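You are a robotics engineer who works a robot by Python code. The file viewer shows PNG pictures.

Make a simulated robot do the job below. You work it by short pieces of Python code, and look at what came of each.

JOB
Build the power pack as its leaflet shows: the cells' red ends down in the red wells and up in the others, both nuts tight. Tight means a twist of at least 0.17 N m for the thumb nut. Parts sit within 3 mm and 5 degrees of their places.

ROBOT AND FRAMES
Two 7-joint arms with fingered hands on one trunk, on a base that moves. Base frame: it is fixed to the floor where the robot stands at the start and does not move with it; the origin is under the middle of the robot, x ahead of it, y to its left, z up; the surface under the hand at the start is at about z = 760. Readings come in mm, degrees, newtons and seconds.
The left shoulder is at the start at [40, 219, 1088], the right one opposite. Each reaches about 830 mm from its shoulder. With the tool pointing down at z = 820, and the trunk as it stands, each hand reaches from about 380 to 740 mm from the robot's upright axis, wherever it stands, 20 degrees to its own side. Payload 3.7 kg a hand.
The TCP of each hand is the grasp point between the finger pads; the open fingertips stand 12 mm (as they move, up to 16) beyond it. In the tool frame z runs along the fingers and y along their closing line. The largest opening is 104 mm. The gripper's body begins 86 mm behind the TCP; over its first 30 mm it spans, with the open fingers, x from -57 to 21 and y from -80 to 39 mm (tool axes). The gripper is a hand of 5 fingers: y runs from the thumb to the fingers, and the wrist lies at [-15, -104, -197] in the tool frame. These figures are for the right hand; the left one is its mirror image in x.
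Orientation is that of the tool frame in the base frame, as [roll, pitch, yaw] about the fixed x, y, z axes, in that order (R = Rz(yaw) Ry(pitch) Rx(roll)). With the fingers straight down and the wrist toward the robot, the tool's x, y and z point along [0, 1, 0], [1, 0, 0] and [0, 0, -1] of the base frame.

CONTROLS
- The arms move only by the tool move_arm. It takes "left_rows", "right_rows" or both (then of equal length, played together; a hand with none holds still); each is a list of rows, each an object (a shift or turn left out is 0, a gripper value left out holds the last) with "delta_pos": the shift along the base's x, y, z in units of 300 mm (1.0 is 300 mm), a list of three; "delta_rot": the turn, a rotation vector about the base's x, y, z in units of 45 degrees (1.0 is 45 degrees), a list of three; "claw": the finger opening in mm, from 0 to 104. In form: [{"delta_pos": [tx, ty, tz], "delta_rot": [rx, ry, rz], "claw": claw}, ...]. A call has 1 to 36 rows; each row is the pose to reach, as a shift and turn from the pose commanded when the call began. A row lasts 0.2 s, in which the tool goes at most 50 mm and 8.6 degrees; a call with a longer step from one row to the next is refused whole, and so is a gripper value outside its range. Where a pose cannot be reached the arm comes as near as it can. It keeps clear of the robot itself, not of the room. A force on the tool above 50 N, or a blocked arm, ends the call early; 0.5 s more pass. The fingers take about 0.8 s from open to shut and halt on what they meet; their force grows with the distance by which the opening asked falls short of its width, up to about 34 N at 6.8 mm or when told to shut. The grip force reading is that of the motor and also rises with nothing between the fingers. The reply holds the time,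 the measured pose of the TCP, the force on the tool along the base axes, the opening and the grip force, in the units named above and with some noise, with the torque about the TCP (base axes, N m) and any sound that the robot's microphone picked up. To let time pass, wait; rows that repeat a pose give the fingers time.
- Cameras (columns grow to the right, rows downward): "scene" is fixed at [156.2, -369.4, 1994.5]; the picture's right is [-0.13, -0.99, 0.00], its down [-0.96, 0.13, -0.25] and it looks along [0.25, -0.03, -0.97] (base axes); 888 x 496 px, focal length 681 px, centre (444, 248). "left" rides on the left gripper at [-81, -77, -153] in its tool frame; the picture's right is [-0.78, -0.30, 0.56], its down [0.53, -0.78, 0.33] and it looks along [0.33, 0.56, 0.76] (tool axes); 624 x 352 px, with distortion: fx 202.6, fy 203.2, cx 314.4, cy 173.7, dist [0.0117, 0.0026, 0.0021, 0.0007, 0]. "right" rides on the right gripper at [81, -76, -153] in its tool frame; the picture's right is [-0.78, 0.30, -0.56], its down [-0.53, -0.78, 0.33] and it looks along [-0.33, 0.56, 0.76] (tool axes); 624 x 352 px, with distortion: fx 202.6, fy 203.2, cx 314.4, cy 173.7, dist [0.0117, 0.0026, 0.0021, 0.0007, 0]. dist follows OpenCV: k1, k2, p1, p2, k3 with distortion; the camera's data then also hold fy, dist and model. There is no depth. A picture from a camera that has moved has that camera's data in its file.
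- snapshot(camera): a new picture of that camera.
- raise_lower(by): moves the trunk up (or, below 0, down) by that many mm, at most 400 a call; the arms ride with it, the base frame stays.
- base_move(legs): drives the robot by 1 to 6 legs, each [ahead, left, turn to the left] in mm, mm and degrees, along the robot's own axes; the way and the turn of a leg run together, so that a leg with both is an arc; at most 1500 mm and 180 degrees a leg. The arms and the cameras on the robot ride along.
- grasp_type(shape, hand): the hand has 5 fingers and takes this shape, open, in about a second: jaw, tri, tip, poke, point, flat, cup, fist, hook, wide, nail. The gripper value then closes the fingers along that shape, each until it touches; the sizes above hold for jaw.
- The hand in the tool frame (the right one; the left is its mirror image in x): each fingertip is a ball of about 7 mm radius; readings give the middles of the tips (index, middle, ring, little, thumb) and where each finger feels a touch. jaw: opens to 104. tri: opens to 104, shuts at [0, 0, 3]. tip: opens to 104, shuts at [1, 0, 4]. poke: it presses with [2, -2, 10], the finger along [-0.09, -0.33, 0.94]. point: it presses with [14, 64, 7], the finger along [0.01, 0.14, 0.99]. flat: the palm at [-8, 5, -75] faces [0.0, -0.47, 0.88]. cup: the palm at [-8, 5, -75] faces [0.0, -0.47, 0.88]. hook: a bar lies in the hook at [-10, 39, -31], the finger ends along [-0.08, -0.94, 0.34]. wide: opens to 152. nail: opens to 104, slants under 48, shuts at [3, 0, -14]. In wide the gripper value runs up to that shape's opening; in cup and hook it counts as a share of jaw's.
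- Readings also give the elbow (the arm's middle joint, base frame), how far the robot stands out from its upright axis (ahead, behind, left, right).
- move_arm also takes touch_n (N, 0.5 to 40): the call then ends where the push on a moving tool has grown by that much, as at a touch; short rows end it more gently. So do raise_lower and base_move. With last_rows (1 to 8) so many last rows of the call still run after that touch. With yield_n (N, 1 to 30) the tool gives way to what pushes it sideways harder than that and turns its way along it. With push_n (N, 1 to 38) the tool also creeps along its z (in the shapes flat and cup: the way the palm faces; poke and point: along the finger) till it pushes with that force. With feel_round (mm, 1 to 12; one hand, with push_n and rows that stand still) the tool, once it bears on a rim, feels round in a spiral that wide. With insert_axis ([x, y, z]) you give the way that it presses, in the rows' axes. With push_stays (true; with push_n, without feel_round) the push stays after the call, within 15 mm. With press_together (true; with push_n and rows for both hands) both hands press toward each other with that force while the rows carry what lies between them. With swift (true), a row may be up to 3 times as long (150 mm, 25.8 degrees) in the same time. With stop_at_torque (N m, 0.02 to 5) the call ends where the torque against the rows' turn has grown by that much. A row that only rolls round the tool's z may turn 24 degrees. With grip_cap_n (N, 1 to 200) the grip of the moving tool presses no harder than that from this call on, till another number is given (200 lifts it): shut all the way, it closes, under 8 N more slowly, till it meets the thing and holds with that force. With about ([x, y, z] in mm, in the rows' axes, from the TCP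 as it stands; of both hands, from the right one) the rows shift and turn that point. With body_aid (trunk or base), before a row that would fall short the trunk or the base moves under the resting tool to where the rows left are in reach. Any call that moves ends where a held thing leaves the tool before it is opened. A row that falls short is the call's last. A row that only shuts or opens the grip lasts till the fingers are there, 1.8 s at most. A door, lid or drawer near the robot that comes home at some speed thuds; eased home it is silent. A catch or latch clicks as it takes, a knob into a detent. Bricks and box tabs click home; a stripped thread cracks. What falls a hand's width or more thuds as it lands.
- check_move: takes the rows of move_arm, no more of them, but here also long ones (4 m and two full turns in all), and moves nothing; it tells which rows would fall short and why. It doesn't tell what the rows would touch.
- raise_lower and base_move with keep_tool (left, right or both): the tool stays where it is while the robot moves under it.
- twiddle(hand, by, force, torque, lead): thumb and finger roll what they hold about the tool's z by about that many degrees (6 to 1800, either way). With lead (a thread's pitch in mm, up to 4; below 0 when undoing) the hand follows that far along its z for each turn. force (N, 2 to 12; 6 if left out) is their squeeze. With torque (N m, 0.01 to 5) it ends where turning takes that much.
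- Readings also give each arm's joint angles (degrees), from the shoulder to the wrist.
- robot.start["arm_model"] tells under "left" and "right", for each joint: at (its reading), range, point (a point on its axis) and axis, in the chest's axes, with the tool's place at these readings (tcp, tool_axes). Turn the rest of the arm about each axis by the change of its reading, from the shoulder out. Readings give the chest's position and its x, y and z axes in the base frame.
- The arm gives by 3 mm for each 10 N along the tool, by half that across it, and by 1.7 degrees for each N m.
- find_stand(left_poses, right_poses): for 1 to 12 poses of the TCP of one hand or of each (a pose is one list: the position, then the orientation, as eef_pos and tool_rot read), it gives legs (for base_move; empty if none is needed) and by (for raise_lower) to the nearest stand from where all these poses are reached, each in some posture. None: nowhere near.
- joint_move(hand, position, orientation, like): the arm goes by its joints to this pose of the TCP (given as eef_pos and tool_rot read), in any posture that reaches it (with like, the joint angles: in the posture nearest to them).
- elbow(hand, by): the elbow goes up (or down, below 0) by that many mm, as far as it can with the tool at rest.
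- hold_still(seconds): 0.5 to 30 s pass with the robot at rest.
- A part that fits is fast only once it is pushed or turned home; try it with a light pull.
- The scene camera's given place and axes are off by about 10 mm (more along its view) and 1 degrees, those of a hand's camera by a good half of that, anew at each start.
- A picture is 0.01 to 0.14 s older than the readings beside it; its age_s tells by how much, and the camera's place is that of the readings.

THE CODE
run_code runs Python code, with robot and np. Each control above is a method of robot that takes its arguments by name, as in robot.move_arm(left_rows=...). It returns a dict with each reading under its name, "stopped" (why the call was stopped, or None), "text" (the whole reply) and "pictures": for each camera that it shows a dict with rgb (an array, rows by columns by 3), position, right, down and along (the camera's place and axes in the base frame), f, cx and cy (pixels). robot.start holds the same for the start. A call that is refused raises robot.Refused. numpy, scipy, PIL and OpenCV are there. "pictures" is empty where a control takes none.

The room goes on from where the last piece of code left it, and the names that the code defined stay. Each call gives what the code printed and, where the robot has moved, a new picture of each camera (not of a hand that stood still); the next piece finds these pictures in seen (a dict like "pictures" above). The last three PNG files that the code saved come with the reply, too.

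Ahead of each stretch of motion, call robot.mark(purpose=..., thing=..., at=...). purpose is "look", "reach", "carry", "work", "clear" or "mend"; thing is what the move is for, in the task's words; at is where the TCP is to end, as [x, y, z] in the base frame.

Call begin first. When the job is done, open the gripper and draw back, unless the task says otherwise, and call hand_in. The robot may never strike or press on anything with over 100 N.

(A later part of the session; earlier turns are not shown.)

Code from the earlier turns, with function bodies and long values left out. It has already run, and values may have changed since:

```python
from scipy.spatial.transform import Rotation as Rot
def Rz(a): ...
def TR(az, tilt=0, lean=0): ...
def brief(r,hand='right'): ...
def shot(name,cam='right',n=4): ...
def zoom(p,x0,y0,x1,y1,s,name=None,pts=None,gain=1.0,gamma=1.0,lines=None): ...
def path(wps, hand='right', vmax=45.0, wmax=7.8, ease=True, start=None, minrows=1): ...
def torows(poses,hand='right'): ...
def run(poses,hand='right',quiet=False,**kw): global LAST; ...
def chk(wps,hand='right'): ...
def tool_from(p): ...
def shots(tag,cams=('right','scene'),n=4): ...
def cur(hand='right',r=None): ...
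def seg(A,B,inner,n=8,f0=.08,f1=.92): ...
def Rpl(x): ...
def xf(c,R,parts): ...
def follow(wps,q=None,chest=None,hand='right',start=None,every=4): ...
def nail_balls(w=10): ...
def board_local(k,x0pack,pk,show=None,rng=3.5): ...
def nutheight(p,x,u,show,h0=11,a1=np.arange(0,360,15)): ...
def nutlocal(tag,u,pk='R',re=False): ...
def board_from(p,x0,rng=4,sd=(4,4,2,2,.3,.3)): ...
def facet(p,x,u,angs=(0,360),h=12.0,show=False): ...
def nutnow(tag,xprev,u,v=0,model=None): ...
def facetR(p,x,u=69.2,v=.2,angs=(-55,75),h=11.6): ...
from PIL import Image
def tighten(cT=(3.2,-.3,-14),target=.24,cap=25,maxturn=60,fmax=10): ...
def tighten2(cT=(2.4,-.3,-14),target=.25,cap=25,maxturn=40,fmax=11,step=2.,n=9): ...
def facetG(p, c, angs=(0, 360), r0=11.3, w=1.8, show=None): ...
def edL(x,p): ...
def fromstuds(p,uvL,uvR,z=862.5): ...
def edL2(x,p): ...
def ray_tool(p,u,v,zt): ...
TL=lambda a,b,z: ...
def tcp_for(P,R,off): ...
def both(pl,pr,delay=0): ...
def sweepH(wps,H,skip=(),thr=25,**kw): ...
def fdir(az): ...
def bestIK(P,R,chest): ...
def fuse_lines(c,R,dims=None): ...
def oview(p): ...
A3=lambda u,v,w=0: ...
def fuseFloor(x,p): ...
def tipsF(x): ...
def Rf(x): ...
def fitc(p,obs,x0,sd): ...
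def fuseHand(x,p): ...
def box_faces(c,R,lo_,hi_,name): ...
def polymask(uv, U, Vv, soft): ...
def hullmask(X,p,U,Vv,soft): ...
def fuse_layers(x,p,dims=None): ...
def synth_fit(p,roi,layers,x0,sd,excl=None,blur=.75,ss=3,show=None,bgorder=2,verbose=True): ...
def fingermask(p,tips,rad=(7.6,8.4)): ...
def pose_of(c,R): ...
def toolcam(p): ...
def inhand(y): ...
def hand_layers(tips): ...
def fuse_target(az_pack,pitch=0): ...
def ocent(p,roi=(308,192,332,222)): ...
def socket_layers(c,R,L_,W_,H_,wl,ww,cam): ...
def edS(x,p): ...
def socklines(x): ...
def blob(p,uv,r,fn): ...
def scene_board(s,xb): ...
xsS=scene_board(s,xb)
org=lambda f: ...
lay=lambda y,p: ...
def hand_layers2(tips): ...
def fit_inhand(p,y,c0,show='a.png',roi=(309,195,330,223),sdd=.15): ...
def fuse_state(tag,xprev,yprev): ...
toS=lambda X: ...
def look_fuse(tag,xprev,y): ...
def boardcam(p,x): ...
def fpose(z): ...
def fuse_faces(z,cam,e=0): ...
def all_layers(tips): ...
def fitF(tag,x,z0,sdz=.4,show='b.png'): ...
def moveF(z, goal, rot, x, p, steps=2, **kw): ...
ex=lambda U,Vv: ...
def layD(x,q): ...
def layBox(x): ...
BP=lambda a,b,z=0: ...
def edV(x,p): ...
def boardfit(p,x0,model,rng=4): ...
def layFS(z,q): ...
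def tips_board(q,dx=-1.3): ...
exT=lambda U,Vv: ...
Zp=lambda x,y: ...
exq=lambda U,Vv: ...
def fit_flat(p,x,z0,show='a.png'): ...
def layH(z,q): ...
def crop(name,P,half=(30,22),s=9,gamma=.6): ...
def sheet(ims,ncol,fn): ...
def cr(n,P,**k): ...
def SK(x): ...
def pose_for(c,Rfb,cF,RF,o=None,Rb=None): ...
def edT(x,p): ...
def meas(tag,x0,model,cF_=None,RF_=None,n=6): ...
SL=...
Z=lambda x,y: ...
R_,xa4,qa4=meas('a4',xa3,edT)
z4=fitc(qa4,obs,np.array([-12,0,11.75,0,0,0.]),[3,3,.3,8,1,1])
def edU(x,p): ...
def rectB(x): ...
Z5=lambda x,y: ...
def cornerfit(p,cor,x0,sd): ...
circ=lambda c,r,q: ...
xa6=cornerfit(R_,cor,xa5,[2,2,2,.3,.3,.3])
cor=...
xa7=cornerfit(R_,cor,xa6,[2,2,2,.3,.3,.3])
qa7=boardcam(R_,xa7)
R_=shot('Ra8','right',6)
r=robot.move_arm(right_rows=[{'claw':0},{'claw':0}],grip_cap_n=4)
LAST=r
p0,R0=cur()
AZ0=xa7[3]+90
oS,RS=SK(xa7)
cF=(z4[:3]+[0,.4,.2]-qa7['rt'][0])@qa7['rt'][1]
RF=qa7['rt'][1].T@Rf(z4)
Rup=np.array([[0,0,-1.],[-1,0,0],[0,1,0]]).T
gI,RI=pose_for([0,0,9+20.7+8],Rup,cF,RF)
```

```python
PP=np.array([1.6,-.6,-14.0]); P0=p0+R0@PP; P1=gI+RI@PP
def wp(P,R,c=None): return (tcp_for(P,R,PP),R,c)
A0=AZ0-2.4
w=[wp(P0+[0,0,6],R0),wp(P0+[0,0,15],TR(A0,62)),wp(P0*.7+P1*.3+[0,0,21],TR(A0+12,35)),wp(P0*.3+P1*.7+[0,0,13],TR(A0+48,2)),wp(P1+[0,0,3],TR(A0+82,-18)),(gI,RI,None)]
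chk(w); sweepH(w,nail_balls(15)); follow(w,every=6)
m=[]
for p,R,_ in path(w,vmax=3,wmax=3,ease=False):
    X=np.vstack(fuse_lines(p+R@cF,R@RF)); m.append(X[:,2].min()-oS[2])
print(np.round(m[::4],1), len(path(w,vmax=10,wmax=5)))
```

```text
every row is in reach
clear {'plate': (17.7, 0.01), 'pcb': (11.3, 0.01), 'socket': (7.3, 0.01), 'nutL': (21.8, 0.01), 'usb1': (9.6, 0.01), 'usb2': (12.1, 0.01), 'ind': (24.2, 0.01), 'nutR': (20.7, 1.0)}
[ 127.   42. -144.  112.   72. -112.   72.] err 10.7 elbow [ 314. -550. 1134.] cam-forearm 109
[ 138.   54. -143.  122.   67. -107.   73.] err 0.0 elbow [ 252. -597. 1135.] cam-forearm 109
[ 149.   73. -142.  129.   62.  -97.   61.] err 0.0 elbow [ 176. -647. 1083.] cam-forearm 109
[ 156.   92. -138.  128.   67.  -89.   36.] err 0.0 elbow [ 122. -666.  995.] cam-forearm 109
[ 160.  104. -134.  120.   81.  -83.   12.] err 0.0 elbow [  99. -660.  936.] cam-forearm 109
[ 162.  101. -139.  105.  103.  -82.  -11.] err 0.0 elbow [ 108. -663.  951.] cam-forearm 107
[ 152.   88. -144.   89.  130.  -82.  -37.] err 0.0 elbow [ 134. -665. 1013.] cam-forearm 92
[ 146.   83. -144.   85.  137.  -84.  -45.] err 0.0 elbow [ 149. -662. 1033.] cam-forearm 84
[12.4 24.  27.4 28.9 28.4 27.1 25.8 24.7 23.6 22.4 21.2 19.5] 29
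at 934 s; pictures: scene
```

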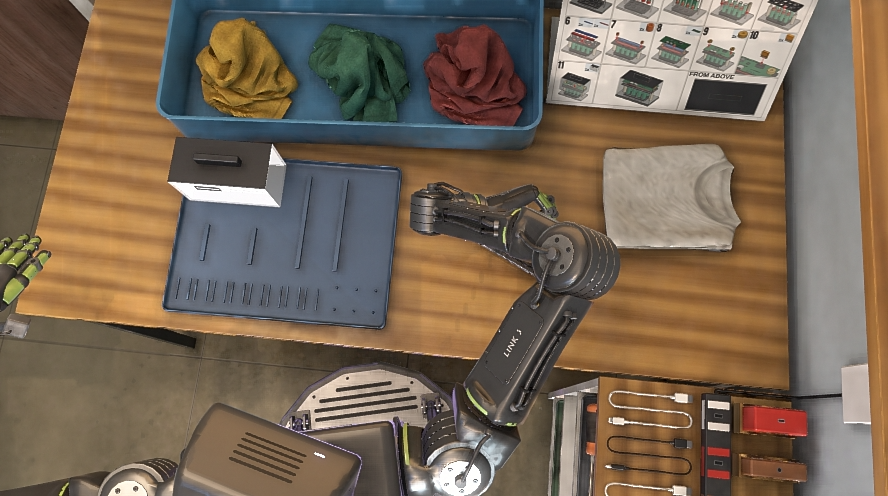

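```python
robot.mark(purpose='carry',thing='fuse',at=gI.round(0).tolist())
ps=path(w,vmax=8,wmax=5.2); print(len(ps))
r=run(ps)
R_,S_=shots('b0',n=6); R_['rt']=tool_from(R_)
Image.fromarray(R_['rgb']).resize((1248,704),Image.LANCZOS).save('r.png')
zoom(R_,290,180,358,240,16,'rz.png',gamma=.6)
zoom(S_,525,222,565,258,24,'sz.png',gamma=.7)
```

```text
28
t 934.2 stopped: None | pos [439.8, -559.1, 860.2] rot [179.6, 67.4, 47.5] F [-0.7, -0.1, 0.6] T [-0.01, 0.01, -0.02] w 14.2 gf 4.0
  q [124.4, 37.5, -146.7, 112.1, 72.4, -115.3, 76.6] tips [2.7, 13.7, -12.7] [3.0, -15.7, -14.9] chest [69.7, -131.2, 998.4]
  >> right_touch: [[1.9, 9.2, -13.0], -, -, -, [2.3, -10.3, -13.7]]
  >> right hand out of reach, approached as far as the arm can: row 1 (row 1: joint 3, 6 at its end (1 is at the shoulder); short by 6.0 mm and 0.0 degrees)
  >> right joints allow a turn about the tool's z of: [0.0, -140.0]
at 934 s; pictures: scene, r.png, rz.png, sz.png
```

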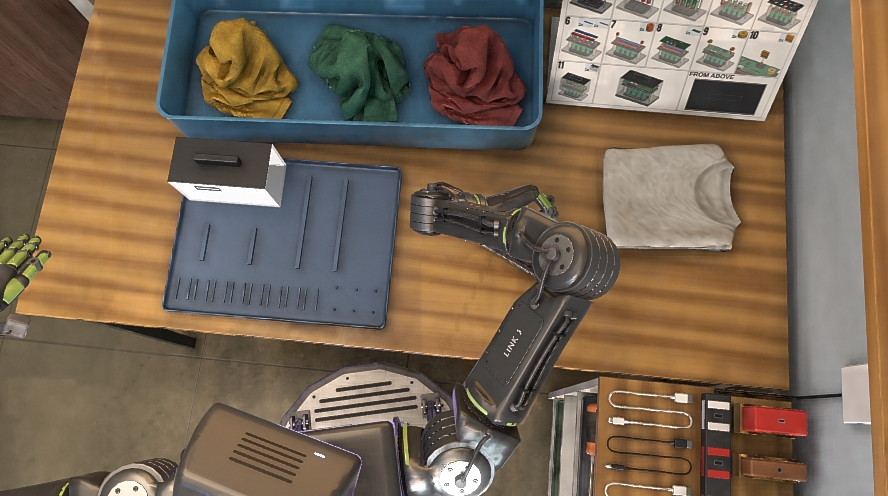

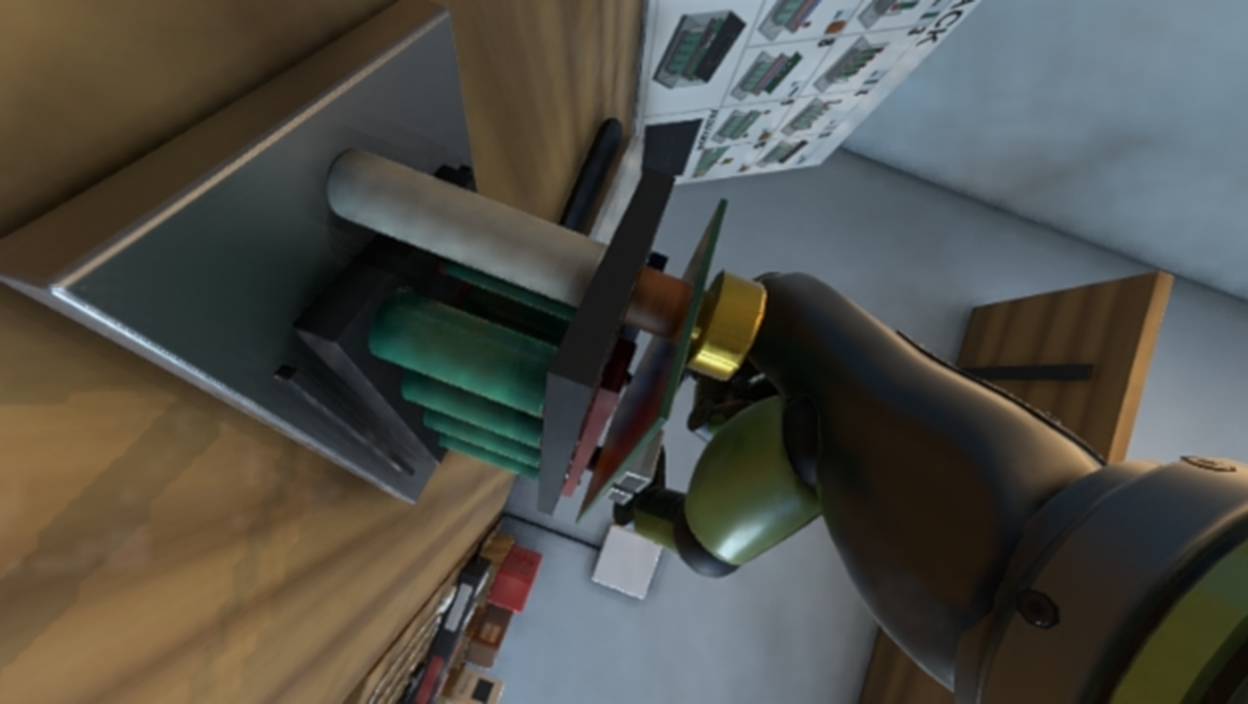

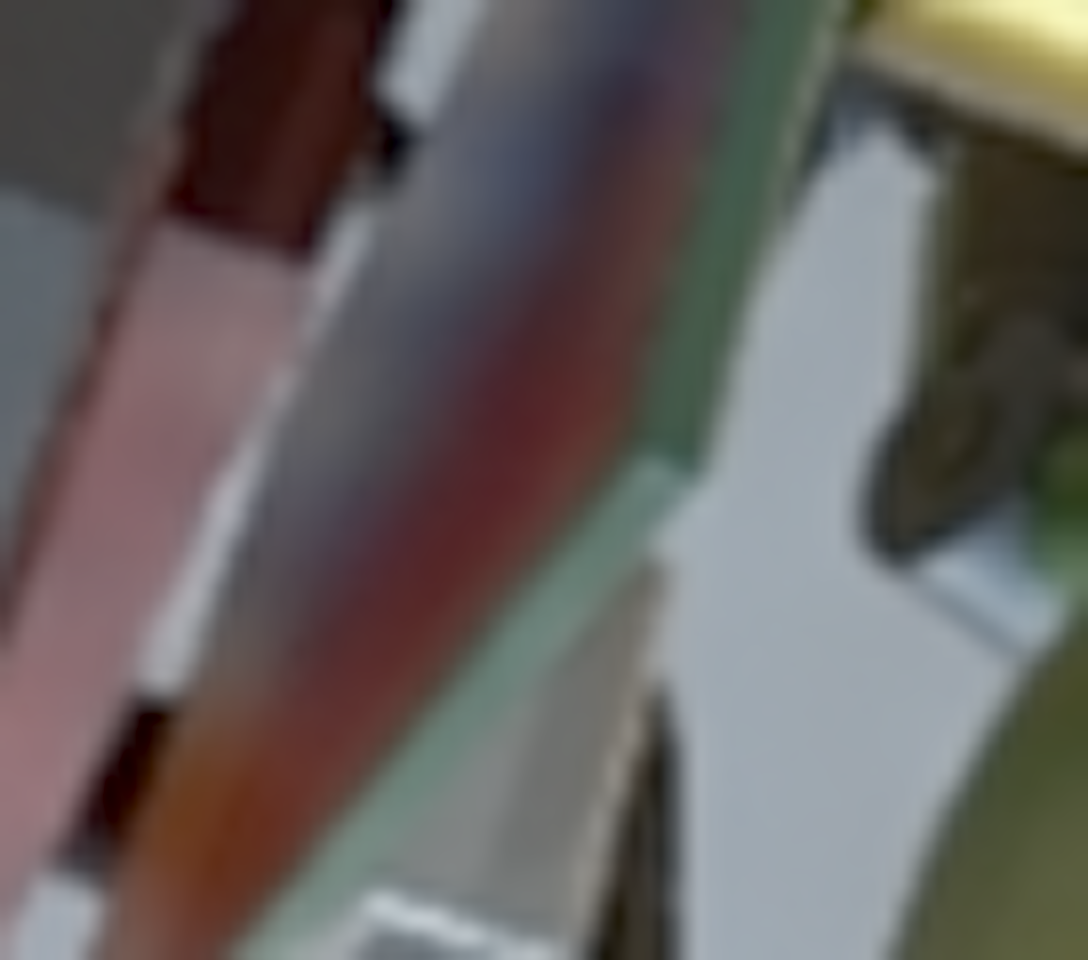

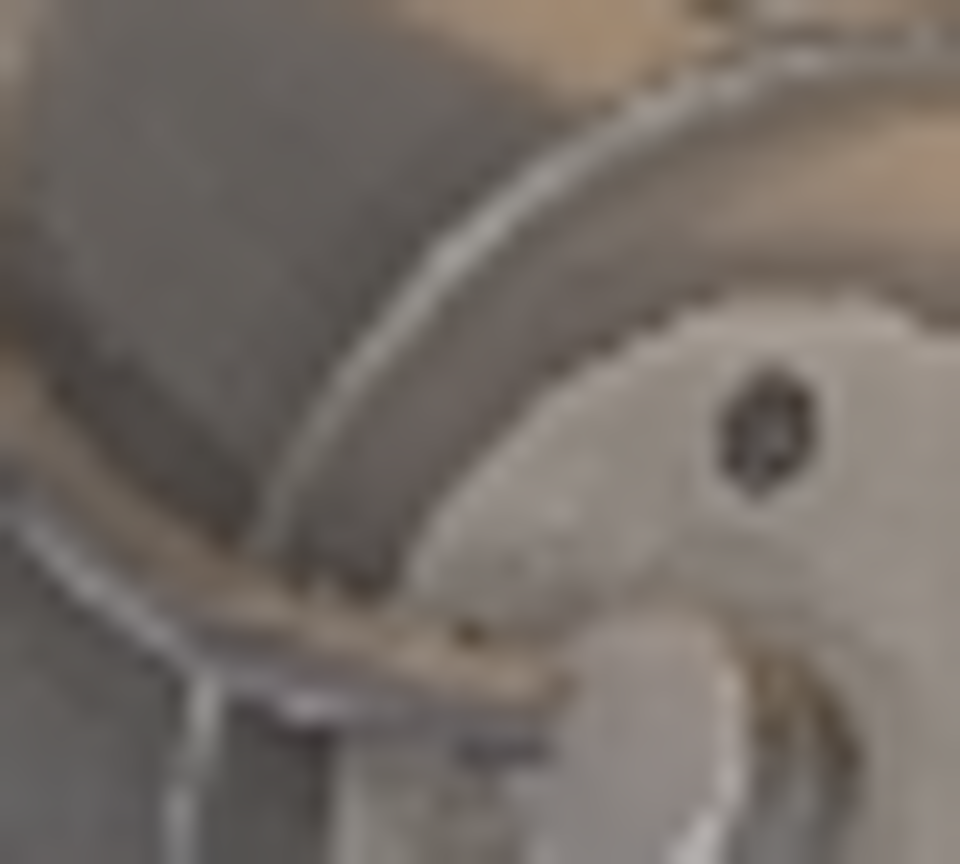

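```python
p0,R0=cur(); P0=p0+R0@PP
w=[wp(P0+[0,0,6],TR(A0+1,63)),wp(P0+[0,0,15],TR(A0+3,54)),wp(P0*.7+P1*.3+[0,0,21],TR(A0+14,32)),wp(P0*.3+P1*.7+[0,0,13],TR(A0+48,2)),wp(P1+[0,0,3],TR(A0+82,-18)),(gI,RI,None)]
ps=path(w,vmax=8,wmax=5.2); print(len(ps))
print(robot.check_move(right_rows=torows(ps,'right'))['text'])
print([round(np.vstack(fuse_lines(p+R@cF,R@RF))[:,2].min()-oS[2],1) for p,R,_ in ps[:6]])
```

```text
27
every row is in reach
right fingertips at the last pose, as now bent (base frame): [[450.0, -545.0, 885.0], [460.0, -574.0, 920.0], [472.0, -587.0, 920.0], [481.0, -597.0, 922.0], [432.0, -568.0, 887.0]]
[np.float64(13.2), np.float64(17.8), np.float64(21.1), np.float64(23.3), np.float64(25.3), np.float64(27.0)]
at 934 s; pictures: scene
```

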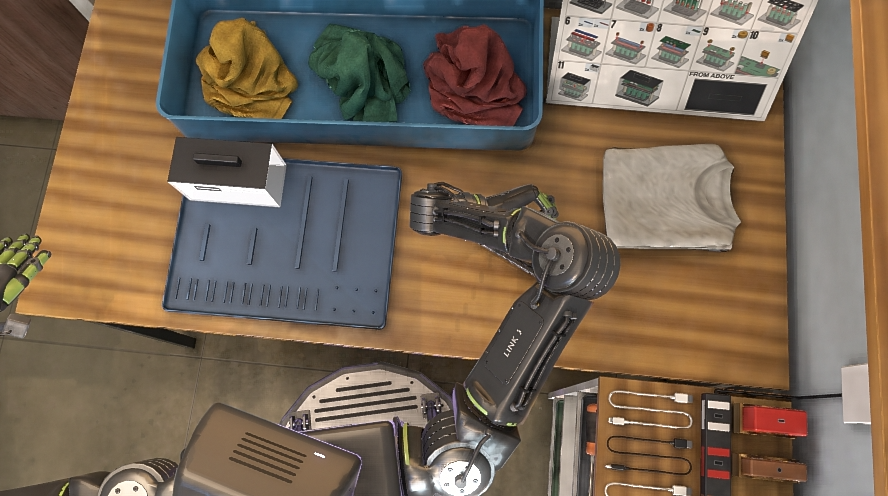

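```python
robot.mark(purpose='carry',thing='fuse',at=gI.round(0).tolist())
r=run(ps)
R_,S_=shots('b0',n=6); R_['rt']=tool_from(R_)
Image.fromarray(R_['rgb']).resize((1248,704),Image.LANCZOS).save('r.png')
zoom(R_,280,175,352,239,15,'rz.png',gamma=.6)
zoom(S_,525,222,565,258,24,'sz.png',gamma=.7)
```

```text
t 940.8 stopped: None | pos [438.9, -553.3, 872.5] rot [-179.6, -21.9, 139.9] F [0.0, -0.3, 0.2] T [-0.04, 0.0, 0.0] w 14.2 gf 4.0
  q [131.6, 84.5, -125.8, 85.2, 133.9, -85.9, -42.5] tips [2.7, 13.7, -12.7] [3.0, -15.7, -14.9] chest [68.6, -132.7, 996.9]
  >> right_touch: [[3.3, 8.6, -12.4], -, -, -, [1.9, -9.5, -13.2]]
  >> right joints allow a turn about the tool's z of: [180.0, -60.0]
at 941 s; pictures: scene, right, r.png, rz.png, sz.png
```

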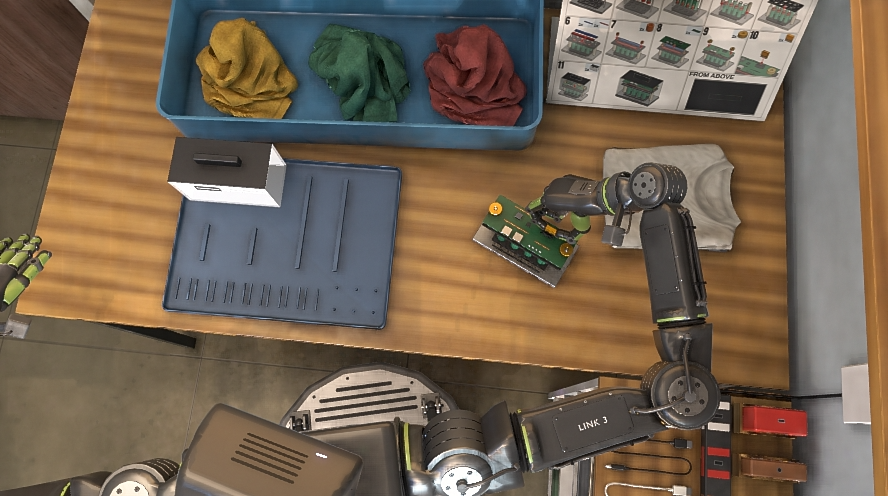

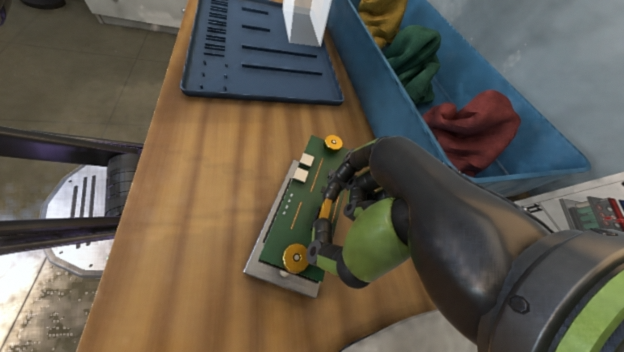

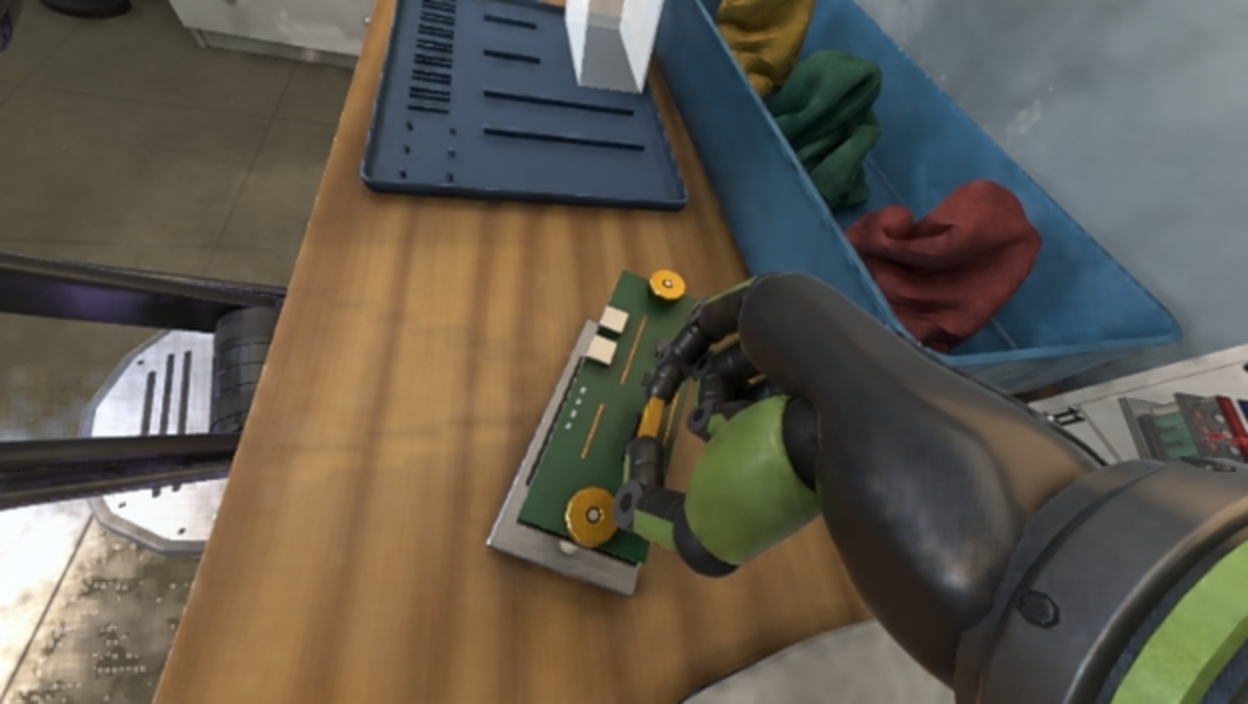

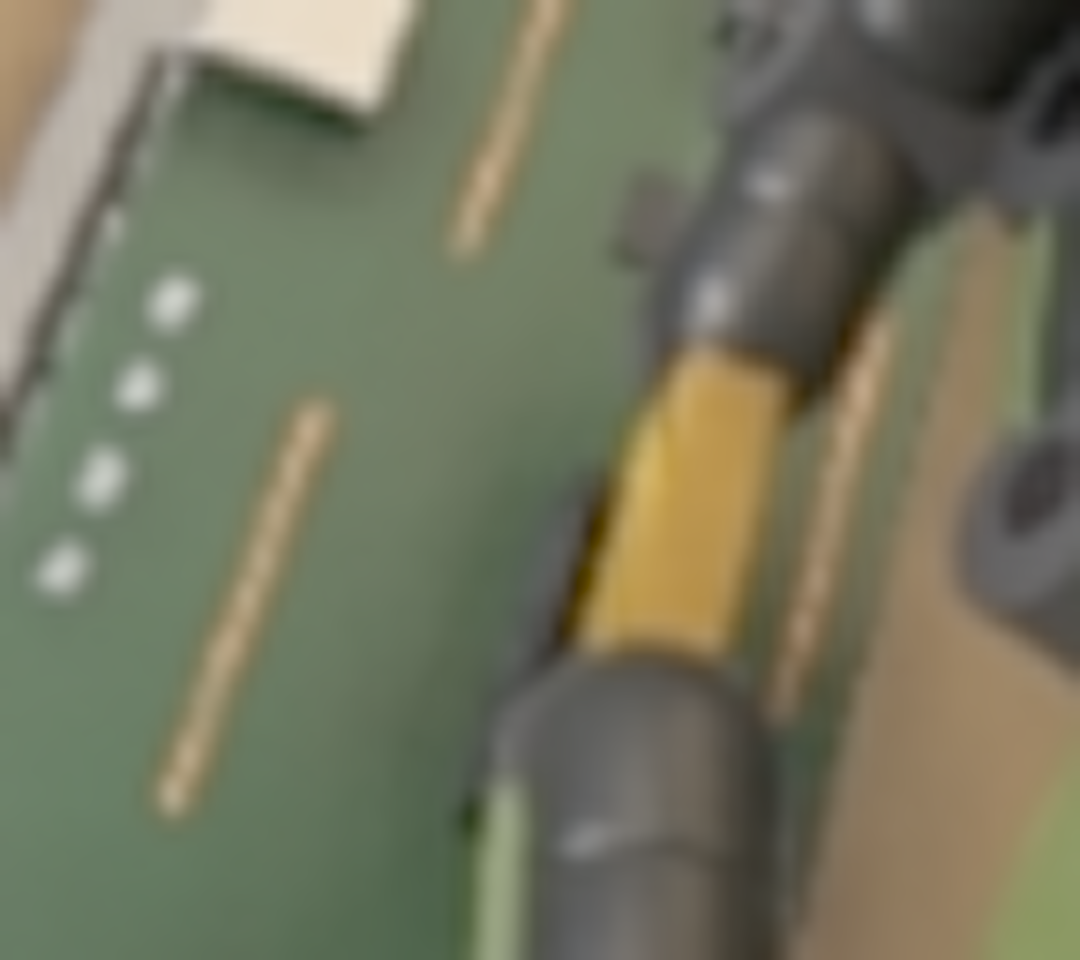

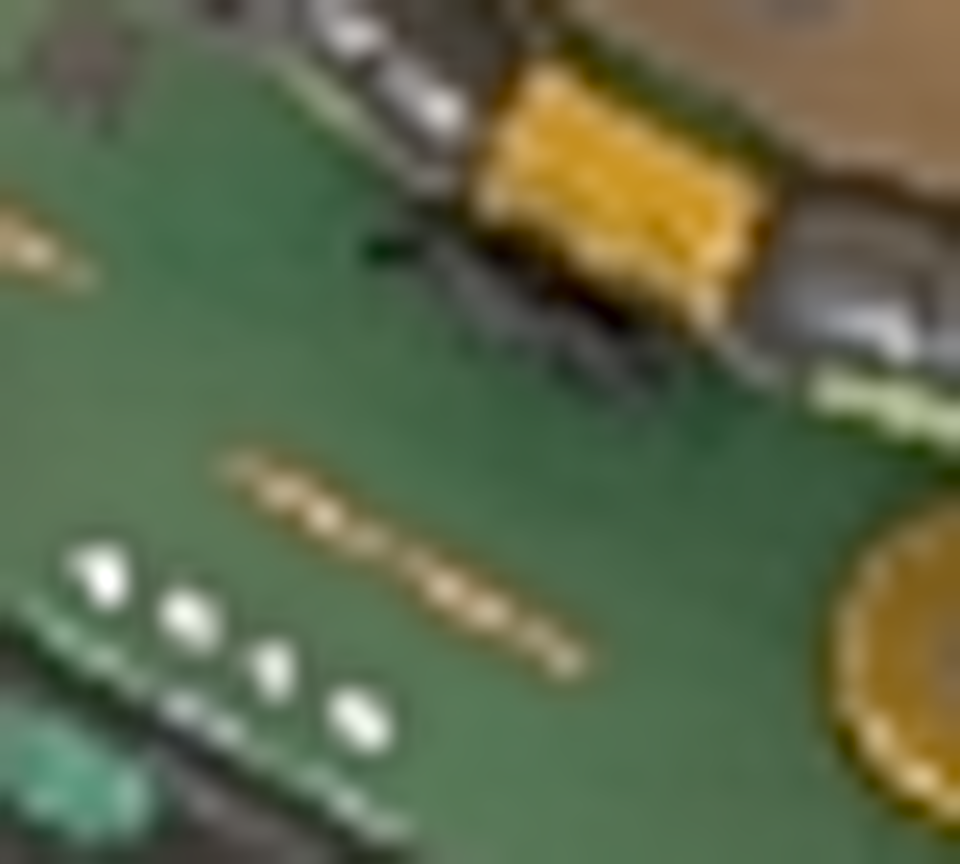

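```python
def edW(x,p):
    L,W=79,30
    return xf(x[:3],Rpl(x),[seg(A3(-L,-W,-.5),A3(-46,-W,-.5),A3(0,4),8),seg(A3(2,-W,-.5),A3(L,-W,-.5),A3(0,4),18),seg(A3(L,-W,-.8),A3(L,-14,-.8),A3(-4,0),6),seg(A3(L,14,-.8),A3(L,W,-.8),A3(-4,0),6),seg(A3(-L,-W),A3(-L,-16),A3(4,0),6),seg(A3(-L,14),A3(-L,22),A3(4,0),2),seg(A3(2,W),A3(48,W),A3(0,-4),12)])
x0=xa4.copy(); x0[4:]=0
xb0=boardfit(R_,x0,edW); qb0=boardcam(R_,xb0); tq,Rq=qb0['rt']; c=tq+Rq@cF; Rfb=Rq@RF
print('cam',np.array(qb0['position']).round(1),'head',c.round(1),'foot',(c+Rfb@[20.7,0,0]).round(1),Rfb.round(3),[t.round(1) for t in tips_board(qb0)])
zoom(R_,240,120,370,300,5,'r.png',gamma=.7,lines=rectB(xb0)[:1]+socklines(xb0))
FL=lambda c,R:[fuse_lines(c,R)[i] for i in (0,1,6,7)]
zoom(qb0,300,188,348,234,20,'rz.png',gamma=.6,lines=SL+FL(c,Rfb))
xs=scene_board(S_,xsS); qs=boardcam(S_,xs)
zoom(qs,535,218,565,245,32,'sz.png',gamma=.7,lines=SL+FL(c,Rfb))
```

```text
fit [ 453.03 -525.48  850.07 -129.9     0.03   -0.1 ] +- [0.09 0.09 0.31 0.08 0.27 0.18] n [58] rms 0.11
cam [ 77.3 -22.4 193.4] head [ 2.4 -0.3 38.7] foot [ 2.4 -0.3 18. ] [[-0.   -1.   -0.01]
 [ 0.   -0.01  1.  ]
 [-1.    0.    0.  ]] [array([-12. ,  -0.1,  33.5]), array([17.4,  0.4, 35.8])]
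fit [ 454.18 -525.63 -129.66] +- [0.15 0.15 0.14] n [47] rms 0.29
at 941 s; pictures: r.png, rz.png, sz.png
```

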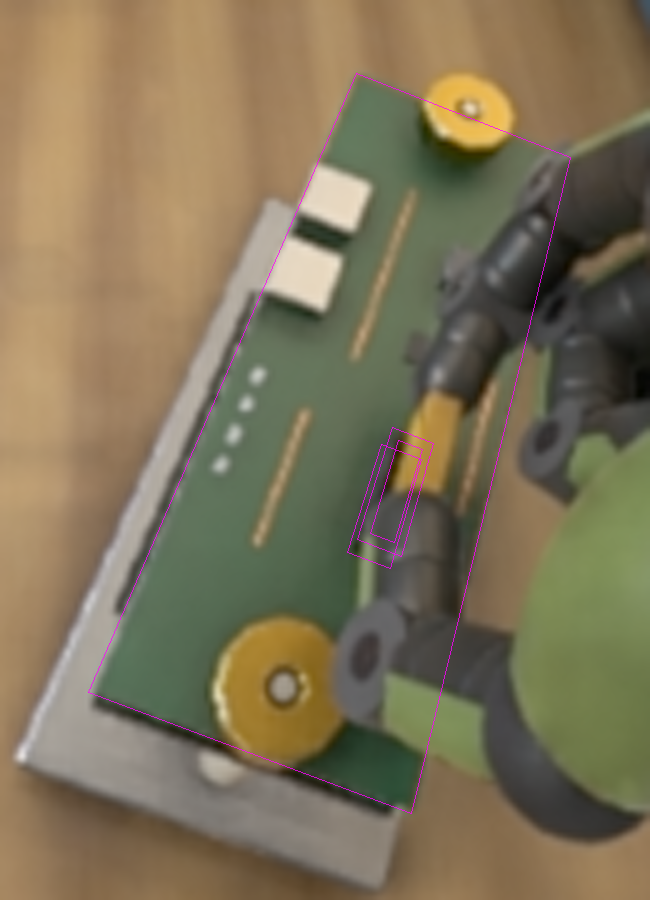

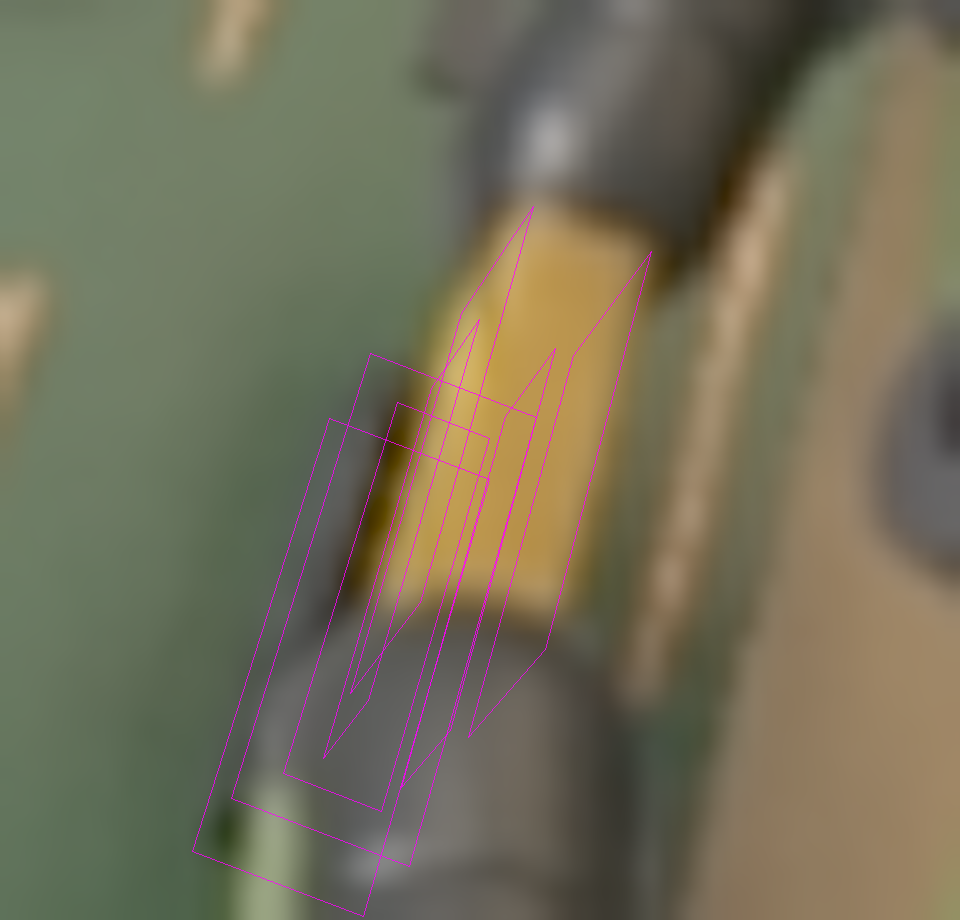

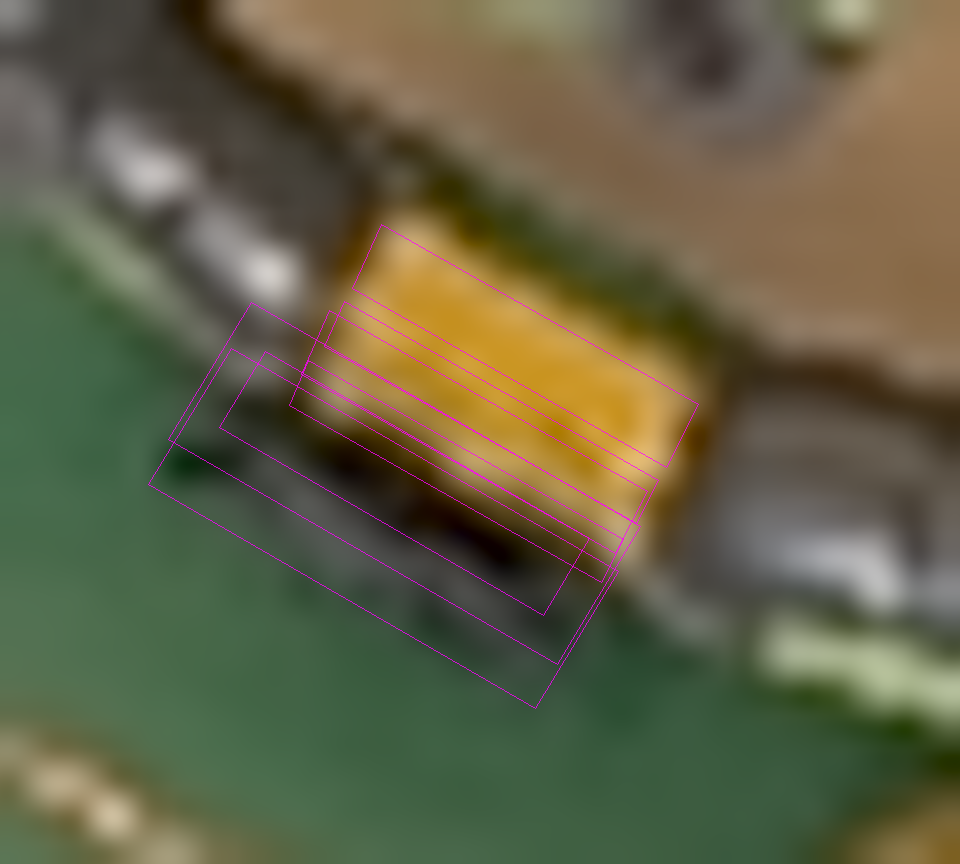

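```python
def footof(q): 
    tq,Rq=q['rt']; c=tq+Rq@cF; Rfb=Rq@RF; return c,Rfb,c+Rfb@[20.7,0,0]
def nudge(d,x,n=3,rot=None,**kw):
    p0,R0=cur(); Rb=Rz(x[3]); D=Rb@np.array(d,float); rv=np.zeros(3) if rot is None else Rb@np.array(rot,float)
    rows=[{'delta_pos':(D*k/n/300).tolist(),'delta_rot':(rv*k/n/45).tolist()} for k in range(1,n+1)]
    global LAST
    r=robot.move_arm(right_rows=rows,**kw); LAST=r; brief(r,'right'); return r
def look(tag,x0,show=True):
    R_=shot('R'+tag,'right',6); R_['rt']=tool_from(R_); x=boardfit(R_,x0,edW); q=boardcam(R_,x); c,Rfb,ft=footof(q)
    print('head',c.round(2),'foot',ft.round(2),'yaw',round(np.degrees(Rfb[1,1]),2))
    S_=shot('S'+tag,'scene',8); qs=boardcam(S_,xs)
    if show:
        a=zoom(q,304,192,340,230,18,gamma=.6); b=zoom(q,304,192,340,230,18,gamma=.6,lines=SL+FL(c,Rfb)); sheet([a,b],2,'rz.png')
        a=zoom(qs,538,222,560,243,28,gamma=.7); b=zoom(qs,538,222,560,243,28,gamma=.7,lines=SL+FL(c,Rfb)); sheet([a,b],2,'sz.png')
    return x,q,qs,ft
robot.mark(purpose='carry',thing='fuse',at=(cur()[0]+[1,2,-7]).round(0).tolist())
nudge([-2.3,.3,-6.5],xb0,n=4)
xb1,qb1,qs1,ft=look('b1',xb0)
```

```text
t 941.8 stopped: None | pos [442.0, -551.6, 864.5] rot [-179.6, -21.9, 139.9] F [-0.1, -1.0, -0.3] T [0.03, -0.03, 0.0] w 14.2 gf 4.5
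  q [130.5, 84.3, -126.1, 85.3, 134.1, -84.6, -43.3] tips [2.7, 13.7, -12.7] [3.0, -15.7, -14.9] chest [68.6, -132.7, 996.9]
  >> right_touch: [[2.4, 8.5, -12.8], -, -, -, [2.4, -9.9, -14.4]]
  >> right joints allow a turn about the tool's z of: [180.0, -60.0]
fit [ 453.33 -526.64  850.31 -129.86    0.06   -0.12] +- [0.09 0.09 0.3  0.08 0.27 0.18] n [58] rms 0.16
head [-0.05  0.33 31.29] foot [-0.11  0.29 10.59] yaw -0.39
at 942 s; pictures: scene, right, rz.png, sz.png
```

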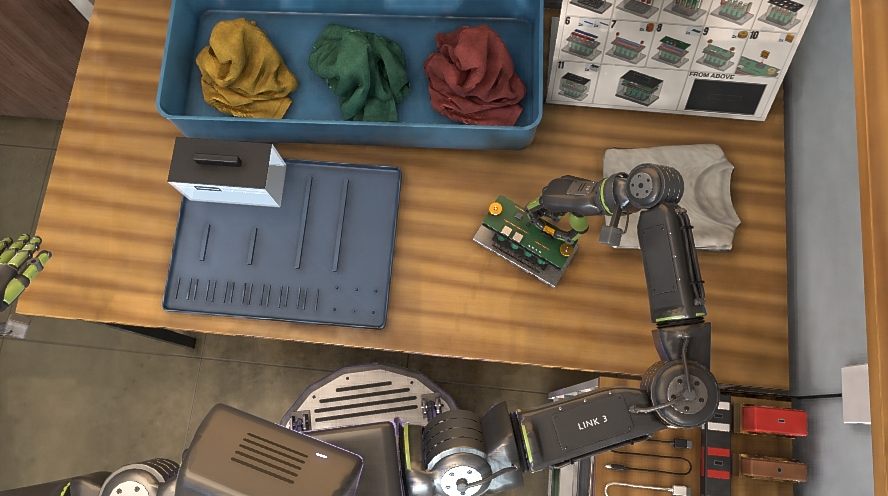

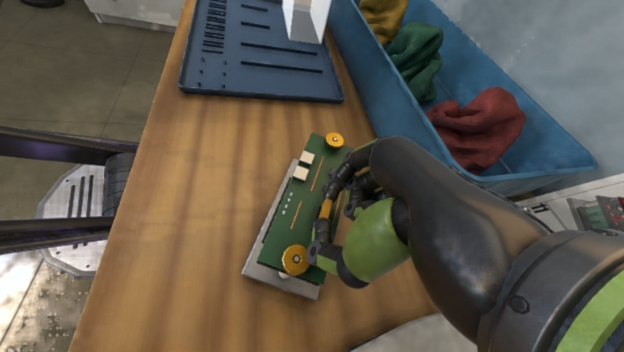

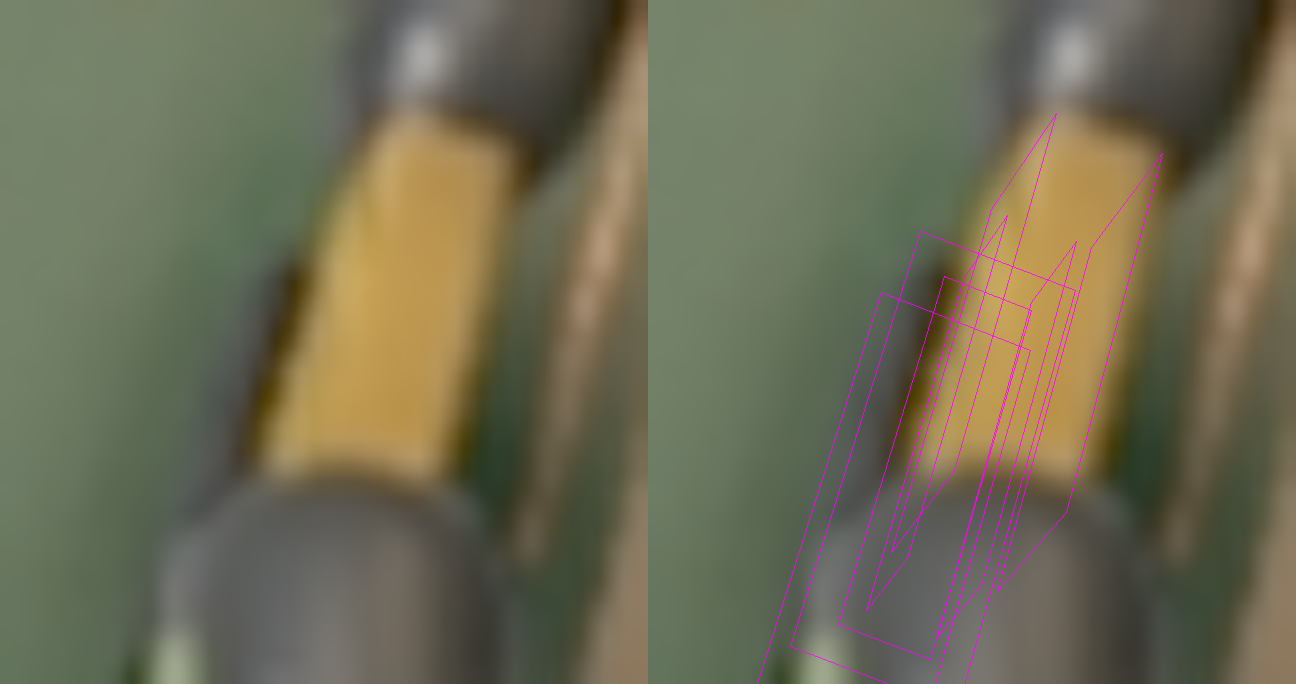

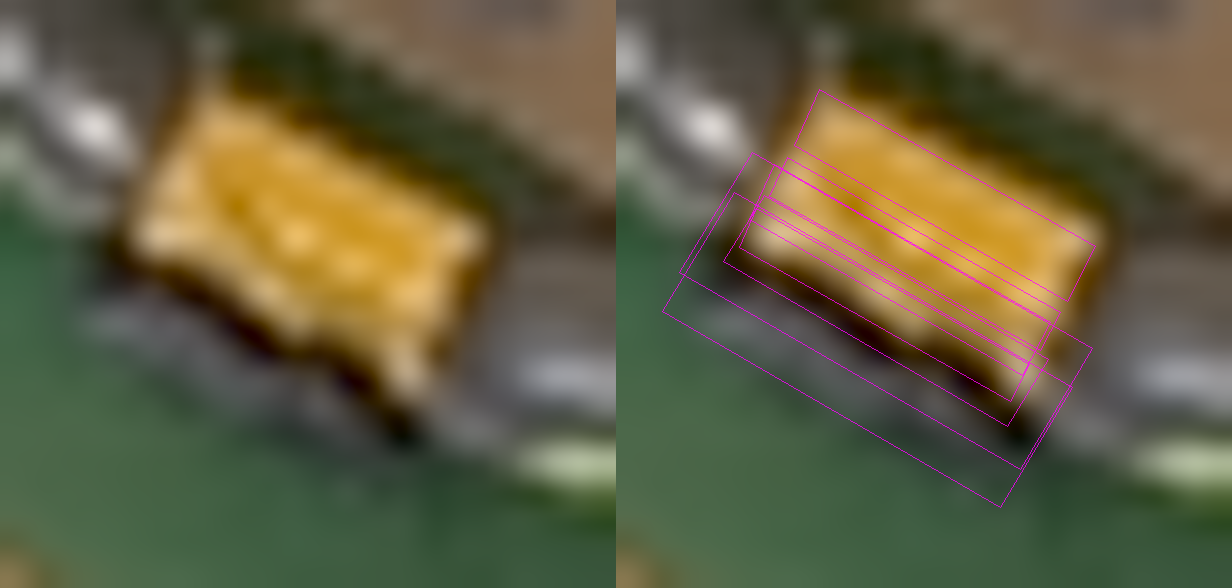

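```python
robot.mark(purpose='work',thing='fuse',at=(cur()[0]+[0,0,-8]).round(0).tolist())
nudge([0,-.15,-7.5],xb1,n=9,touch_n=1.5)
xb2,qb2,qs2,ft=look('b2',xb1)
```

```text
t 944.1 stopped: stopped in row 9 (right hand): the force on the tool changed by as much as was asked; the commanded pose now lies on the row's line, as far along as the tool got | pos [441.0, -553.3, 860.1] rot [-179.6, -21.9, 139.9] F [0.1, 0.2, 0.0] T [0.01, 0.02, -0.01] w 14.2 gf 4.3
  q [130.0, 84.6, -126.1, 85.5, 133.9, -84.2, -43.6] tips [2.7, 13.7, -12.7] [3.0, -15.7, -14.9] chest [68.7, -132.7, 996.9]
  >> right_touch: [[1.6, 9.1, -11.9], -, -, -, [1.8, -9.8, -14.6]]
  >> right joints allow a turn about the tool's z of: [180.0, -60.0]
  >> stopped in row 9 (right hand): the force on the tool changed by as much as was asked; the commanded pose now lies on the row's line, as far along as the tool got
fit [ 454.44 -526.75  850.   -129.83    0.08   -0.12] +- [0.09 0.09 0.29 0.08 0.27 0.18] n [58] rms 0.16
head [ 0.58  0.21 27.7 ] foot [0.58 0.2  7.  ] yaw -0.29
at 944 s; pictures: scene, right, rz.png, sz.png
```

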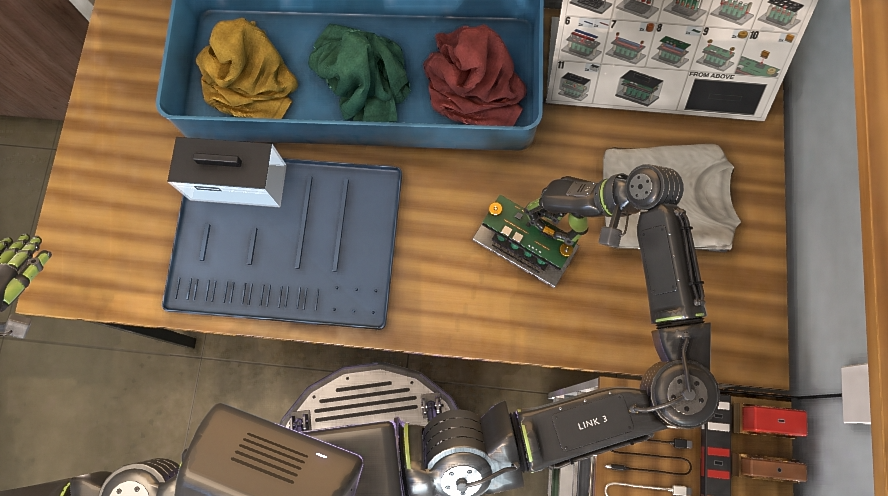

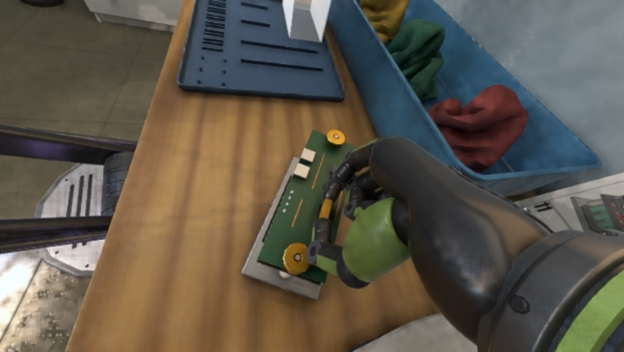

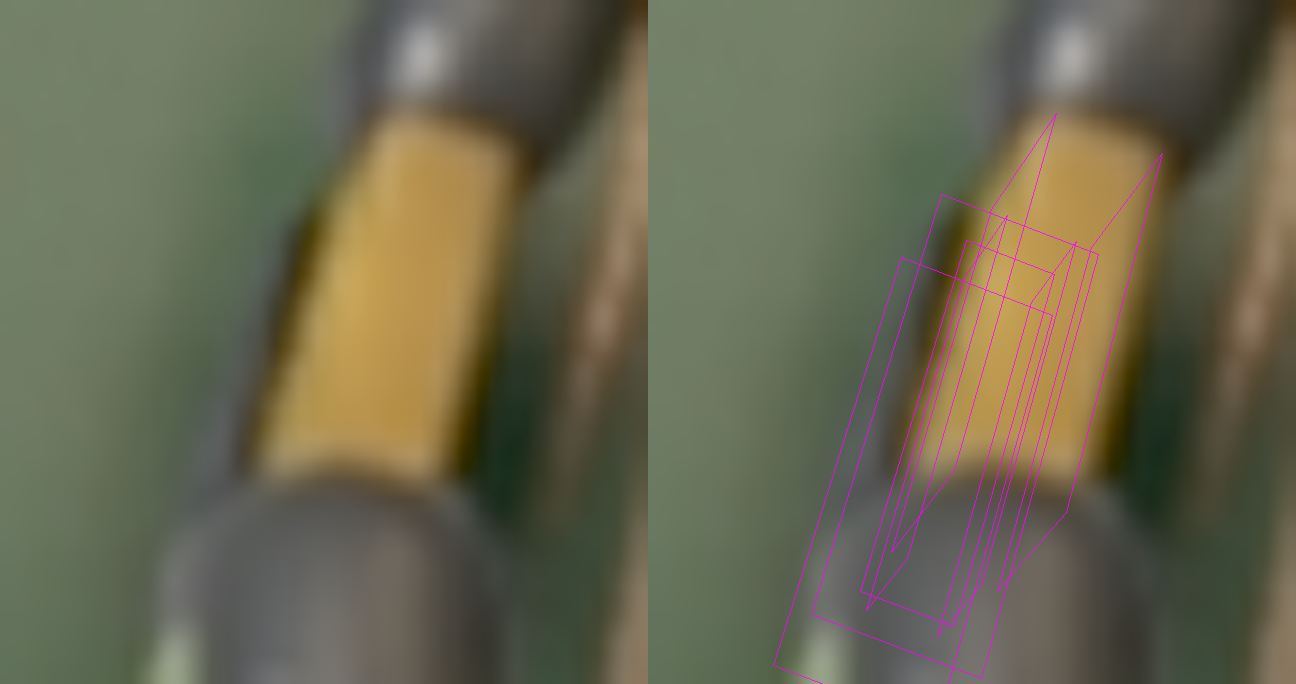

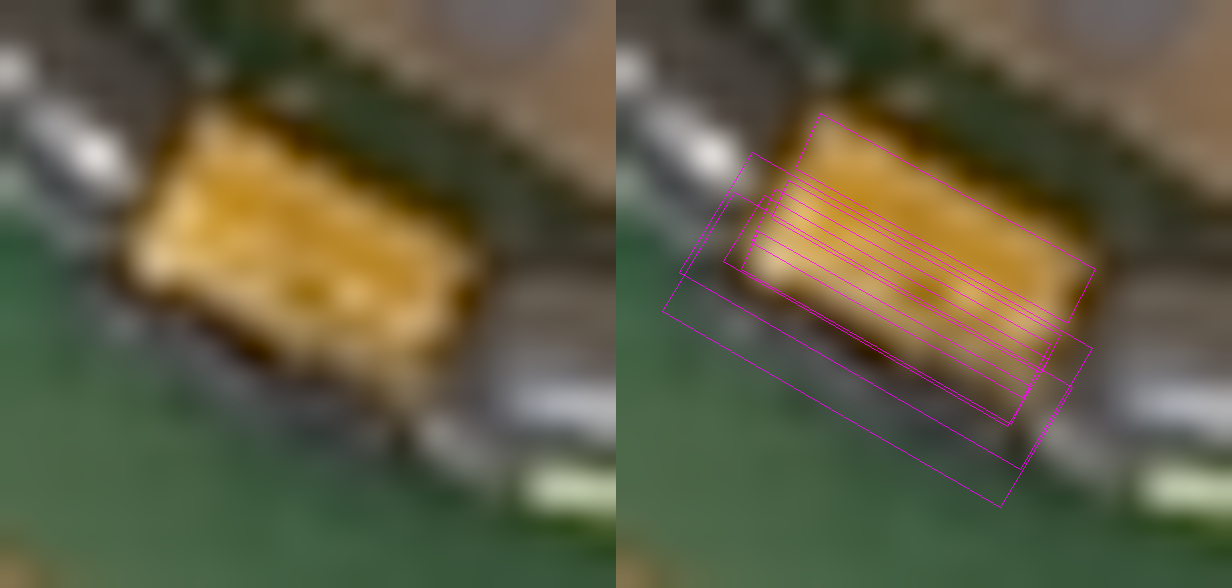

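```python
nudge([-.2,0,-6],xb2,n=8,touch_n=3)
xb3,qb3,qs3,ft=look('b3',xb2)
```

```text
t 945.4 stopped: stopped in row 4 (right hand): the force on the tool changed by as much as was asked; the commanded pose now lies on the row's line, as far along as the tool got | pos [441.9, -552.3, 860.0] rot [-179.6, -21.9, 139.9] F [1.3, 0.3, 0.3] T [-0.01, 0.0, 0.0] w 14.2 gf 4.2
  q [129.7, 84.6, -126.0, 85.5, 133.9, -84.1, -43.7] tips [2.7, 13.7, -12.7] [3.0, -15.7, -14.9] chest [68.7, -132.6, 996.9]
  >> right_touch: [[2.8, 9.2, -11.3], -, -, -, [2.4, -10.2, -14.2]]
  >> right joints allow a turn about the tool's z of: [180.0, -60.0]
  >> stopped in row 4 (right hand): the force on the tool changed by as much as was asked; the commanded pose now lies on the row's line, as far along as the tool got
fit [ 454.4  -526.96  848.63 -129.72    0.07   -0.02] +- [0.09 0.09 0.29 0.08 0.27 0.18] n [58] rms 0.17
head [ 0.47  0.3  26.9 ] foot [0.44 0.26 6.2 ] yaw -0.31
at 945 s; pictures: scene, rz.png, sz.png
```

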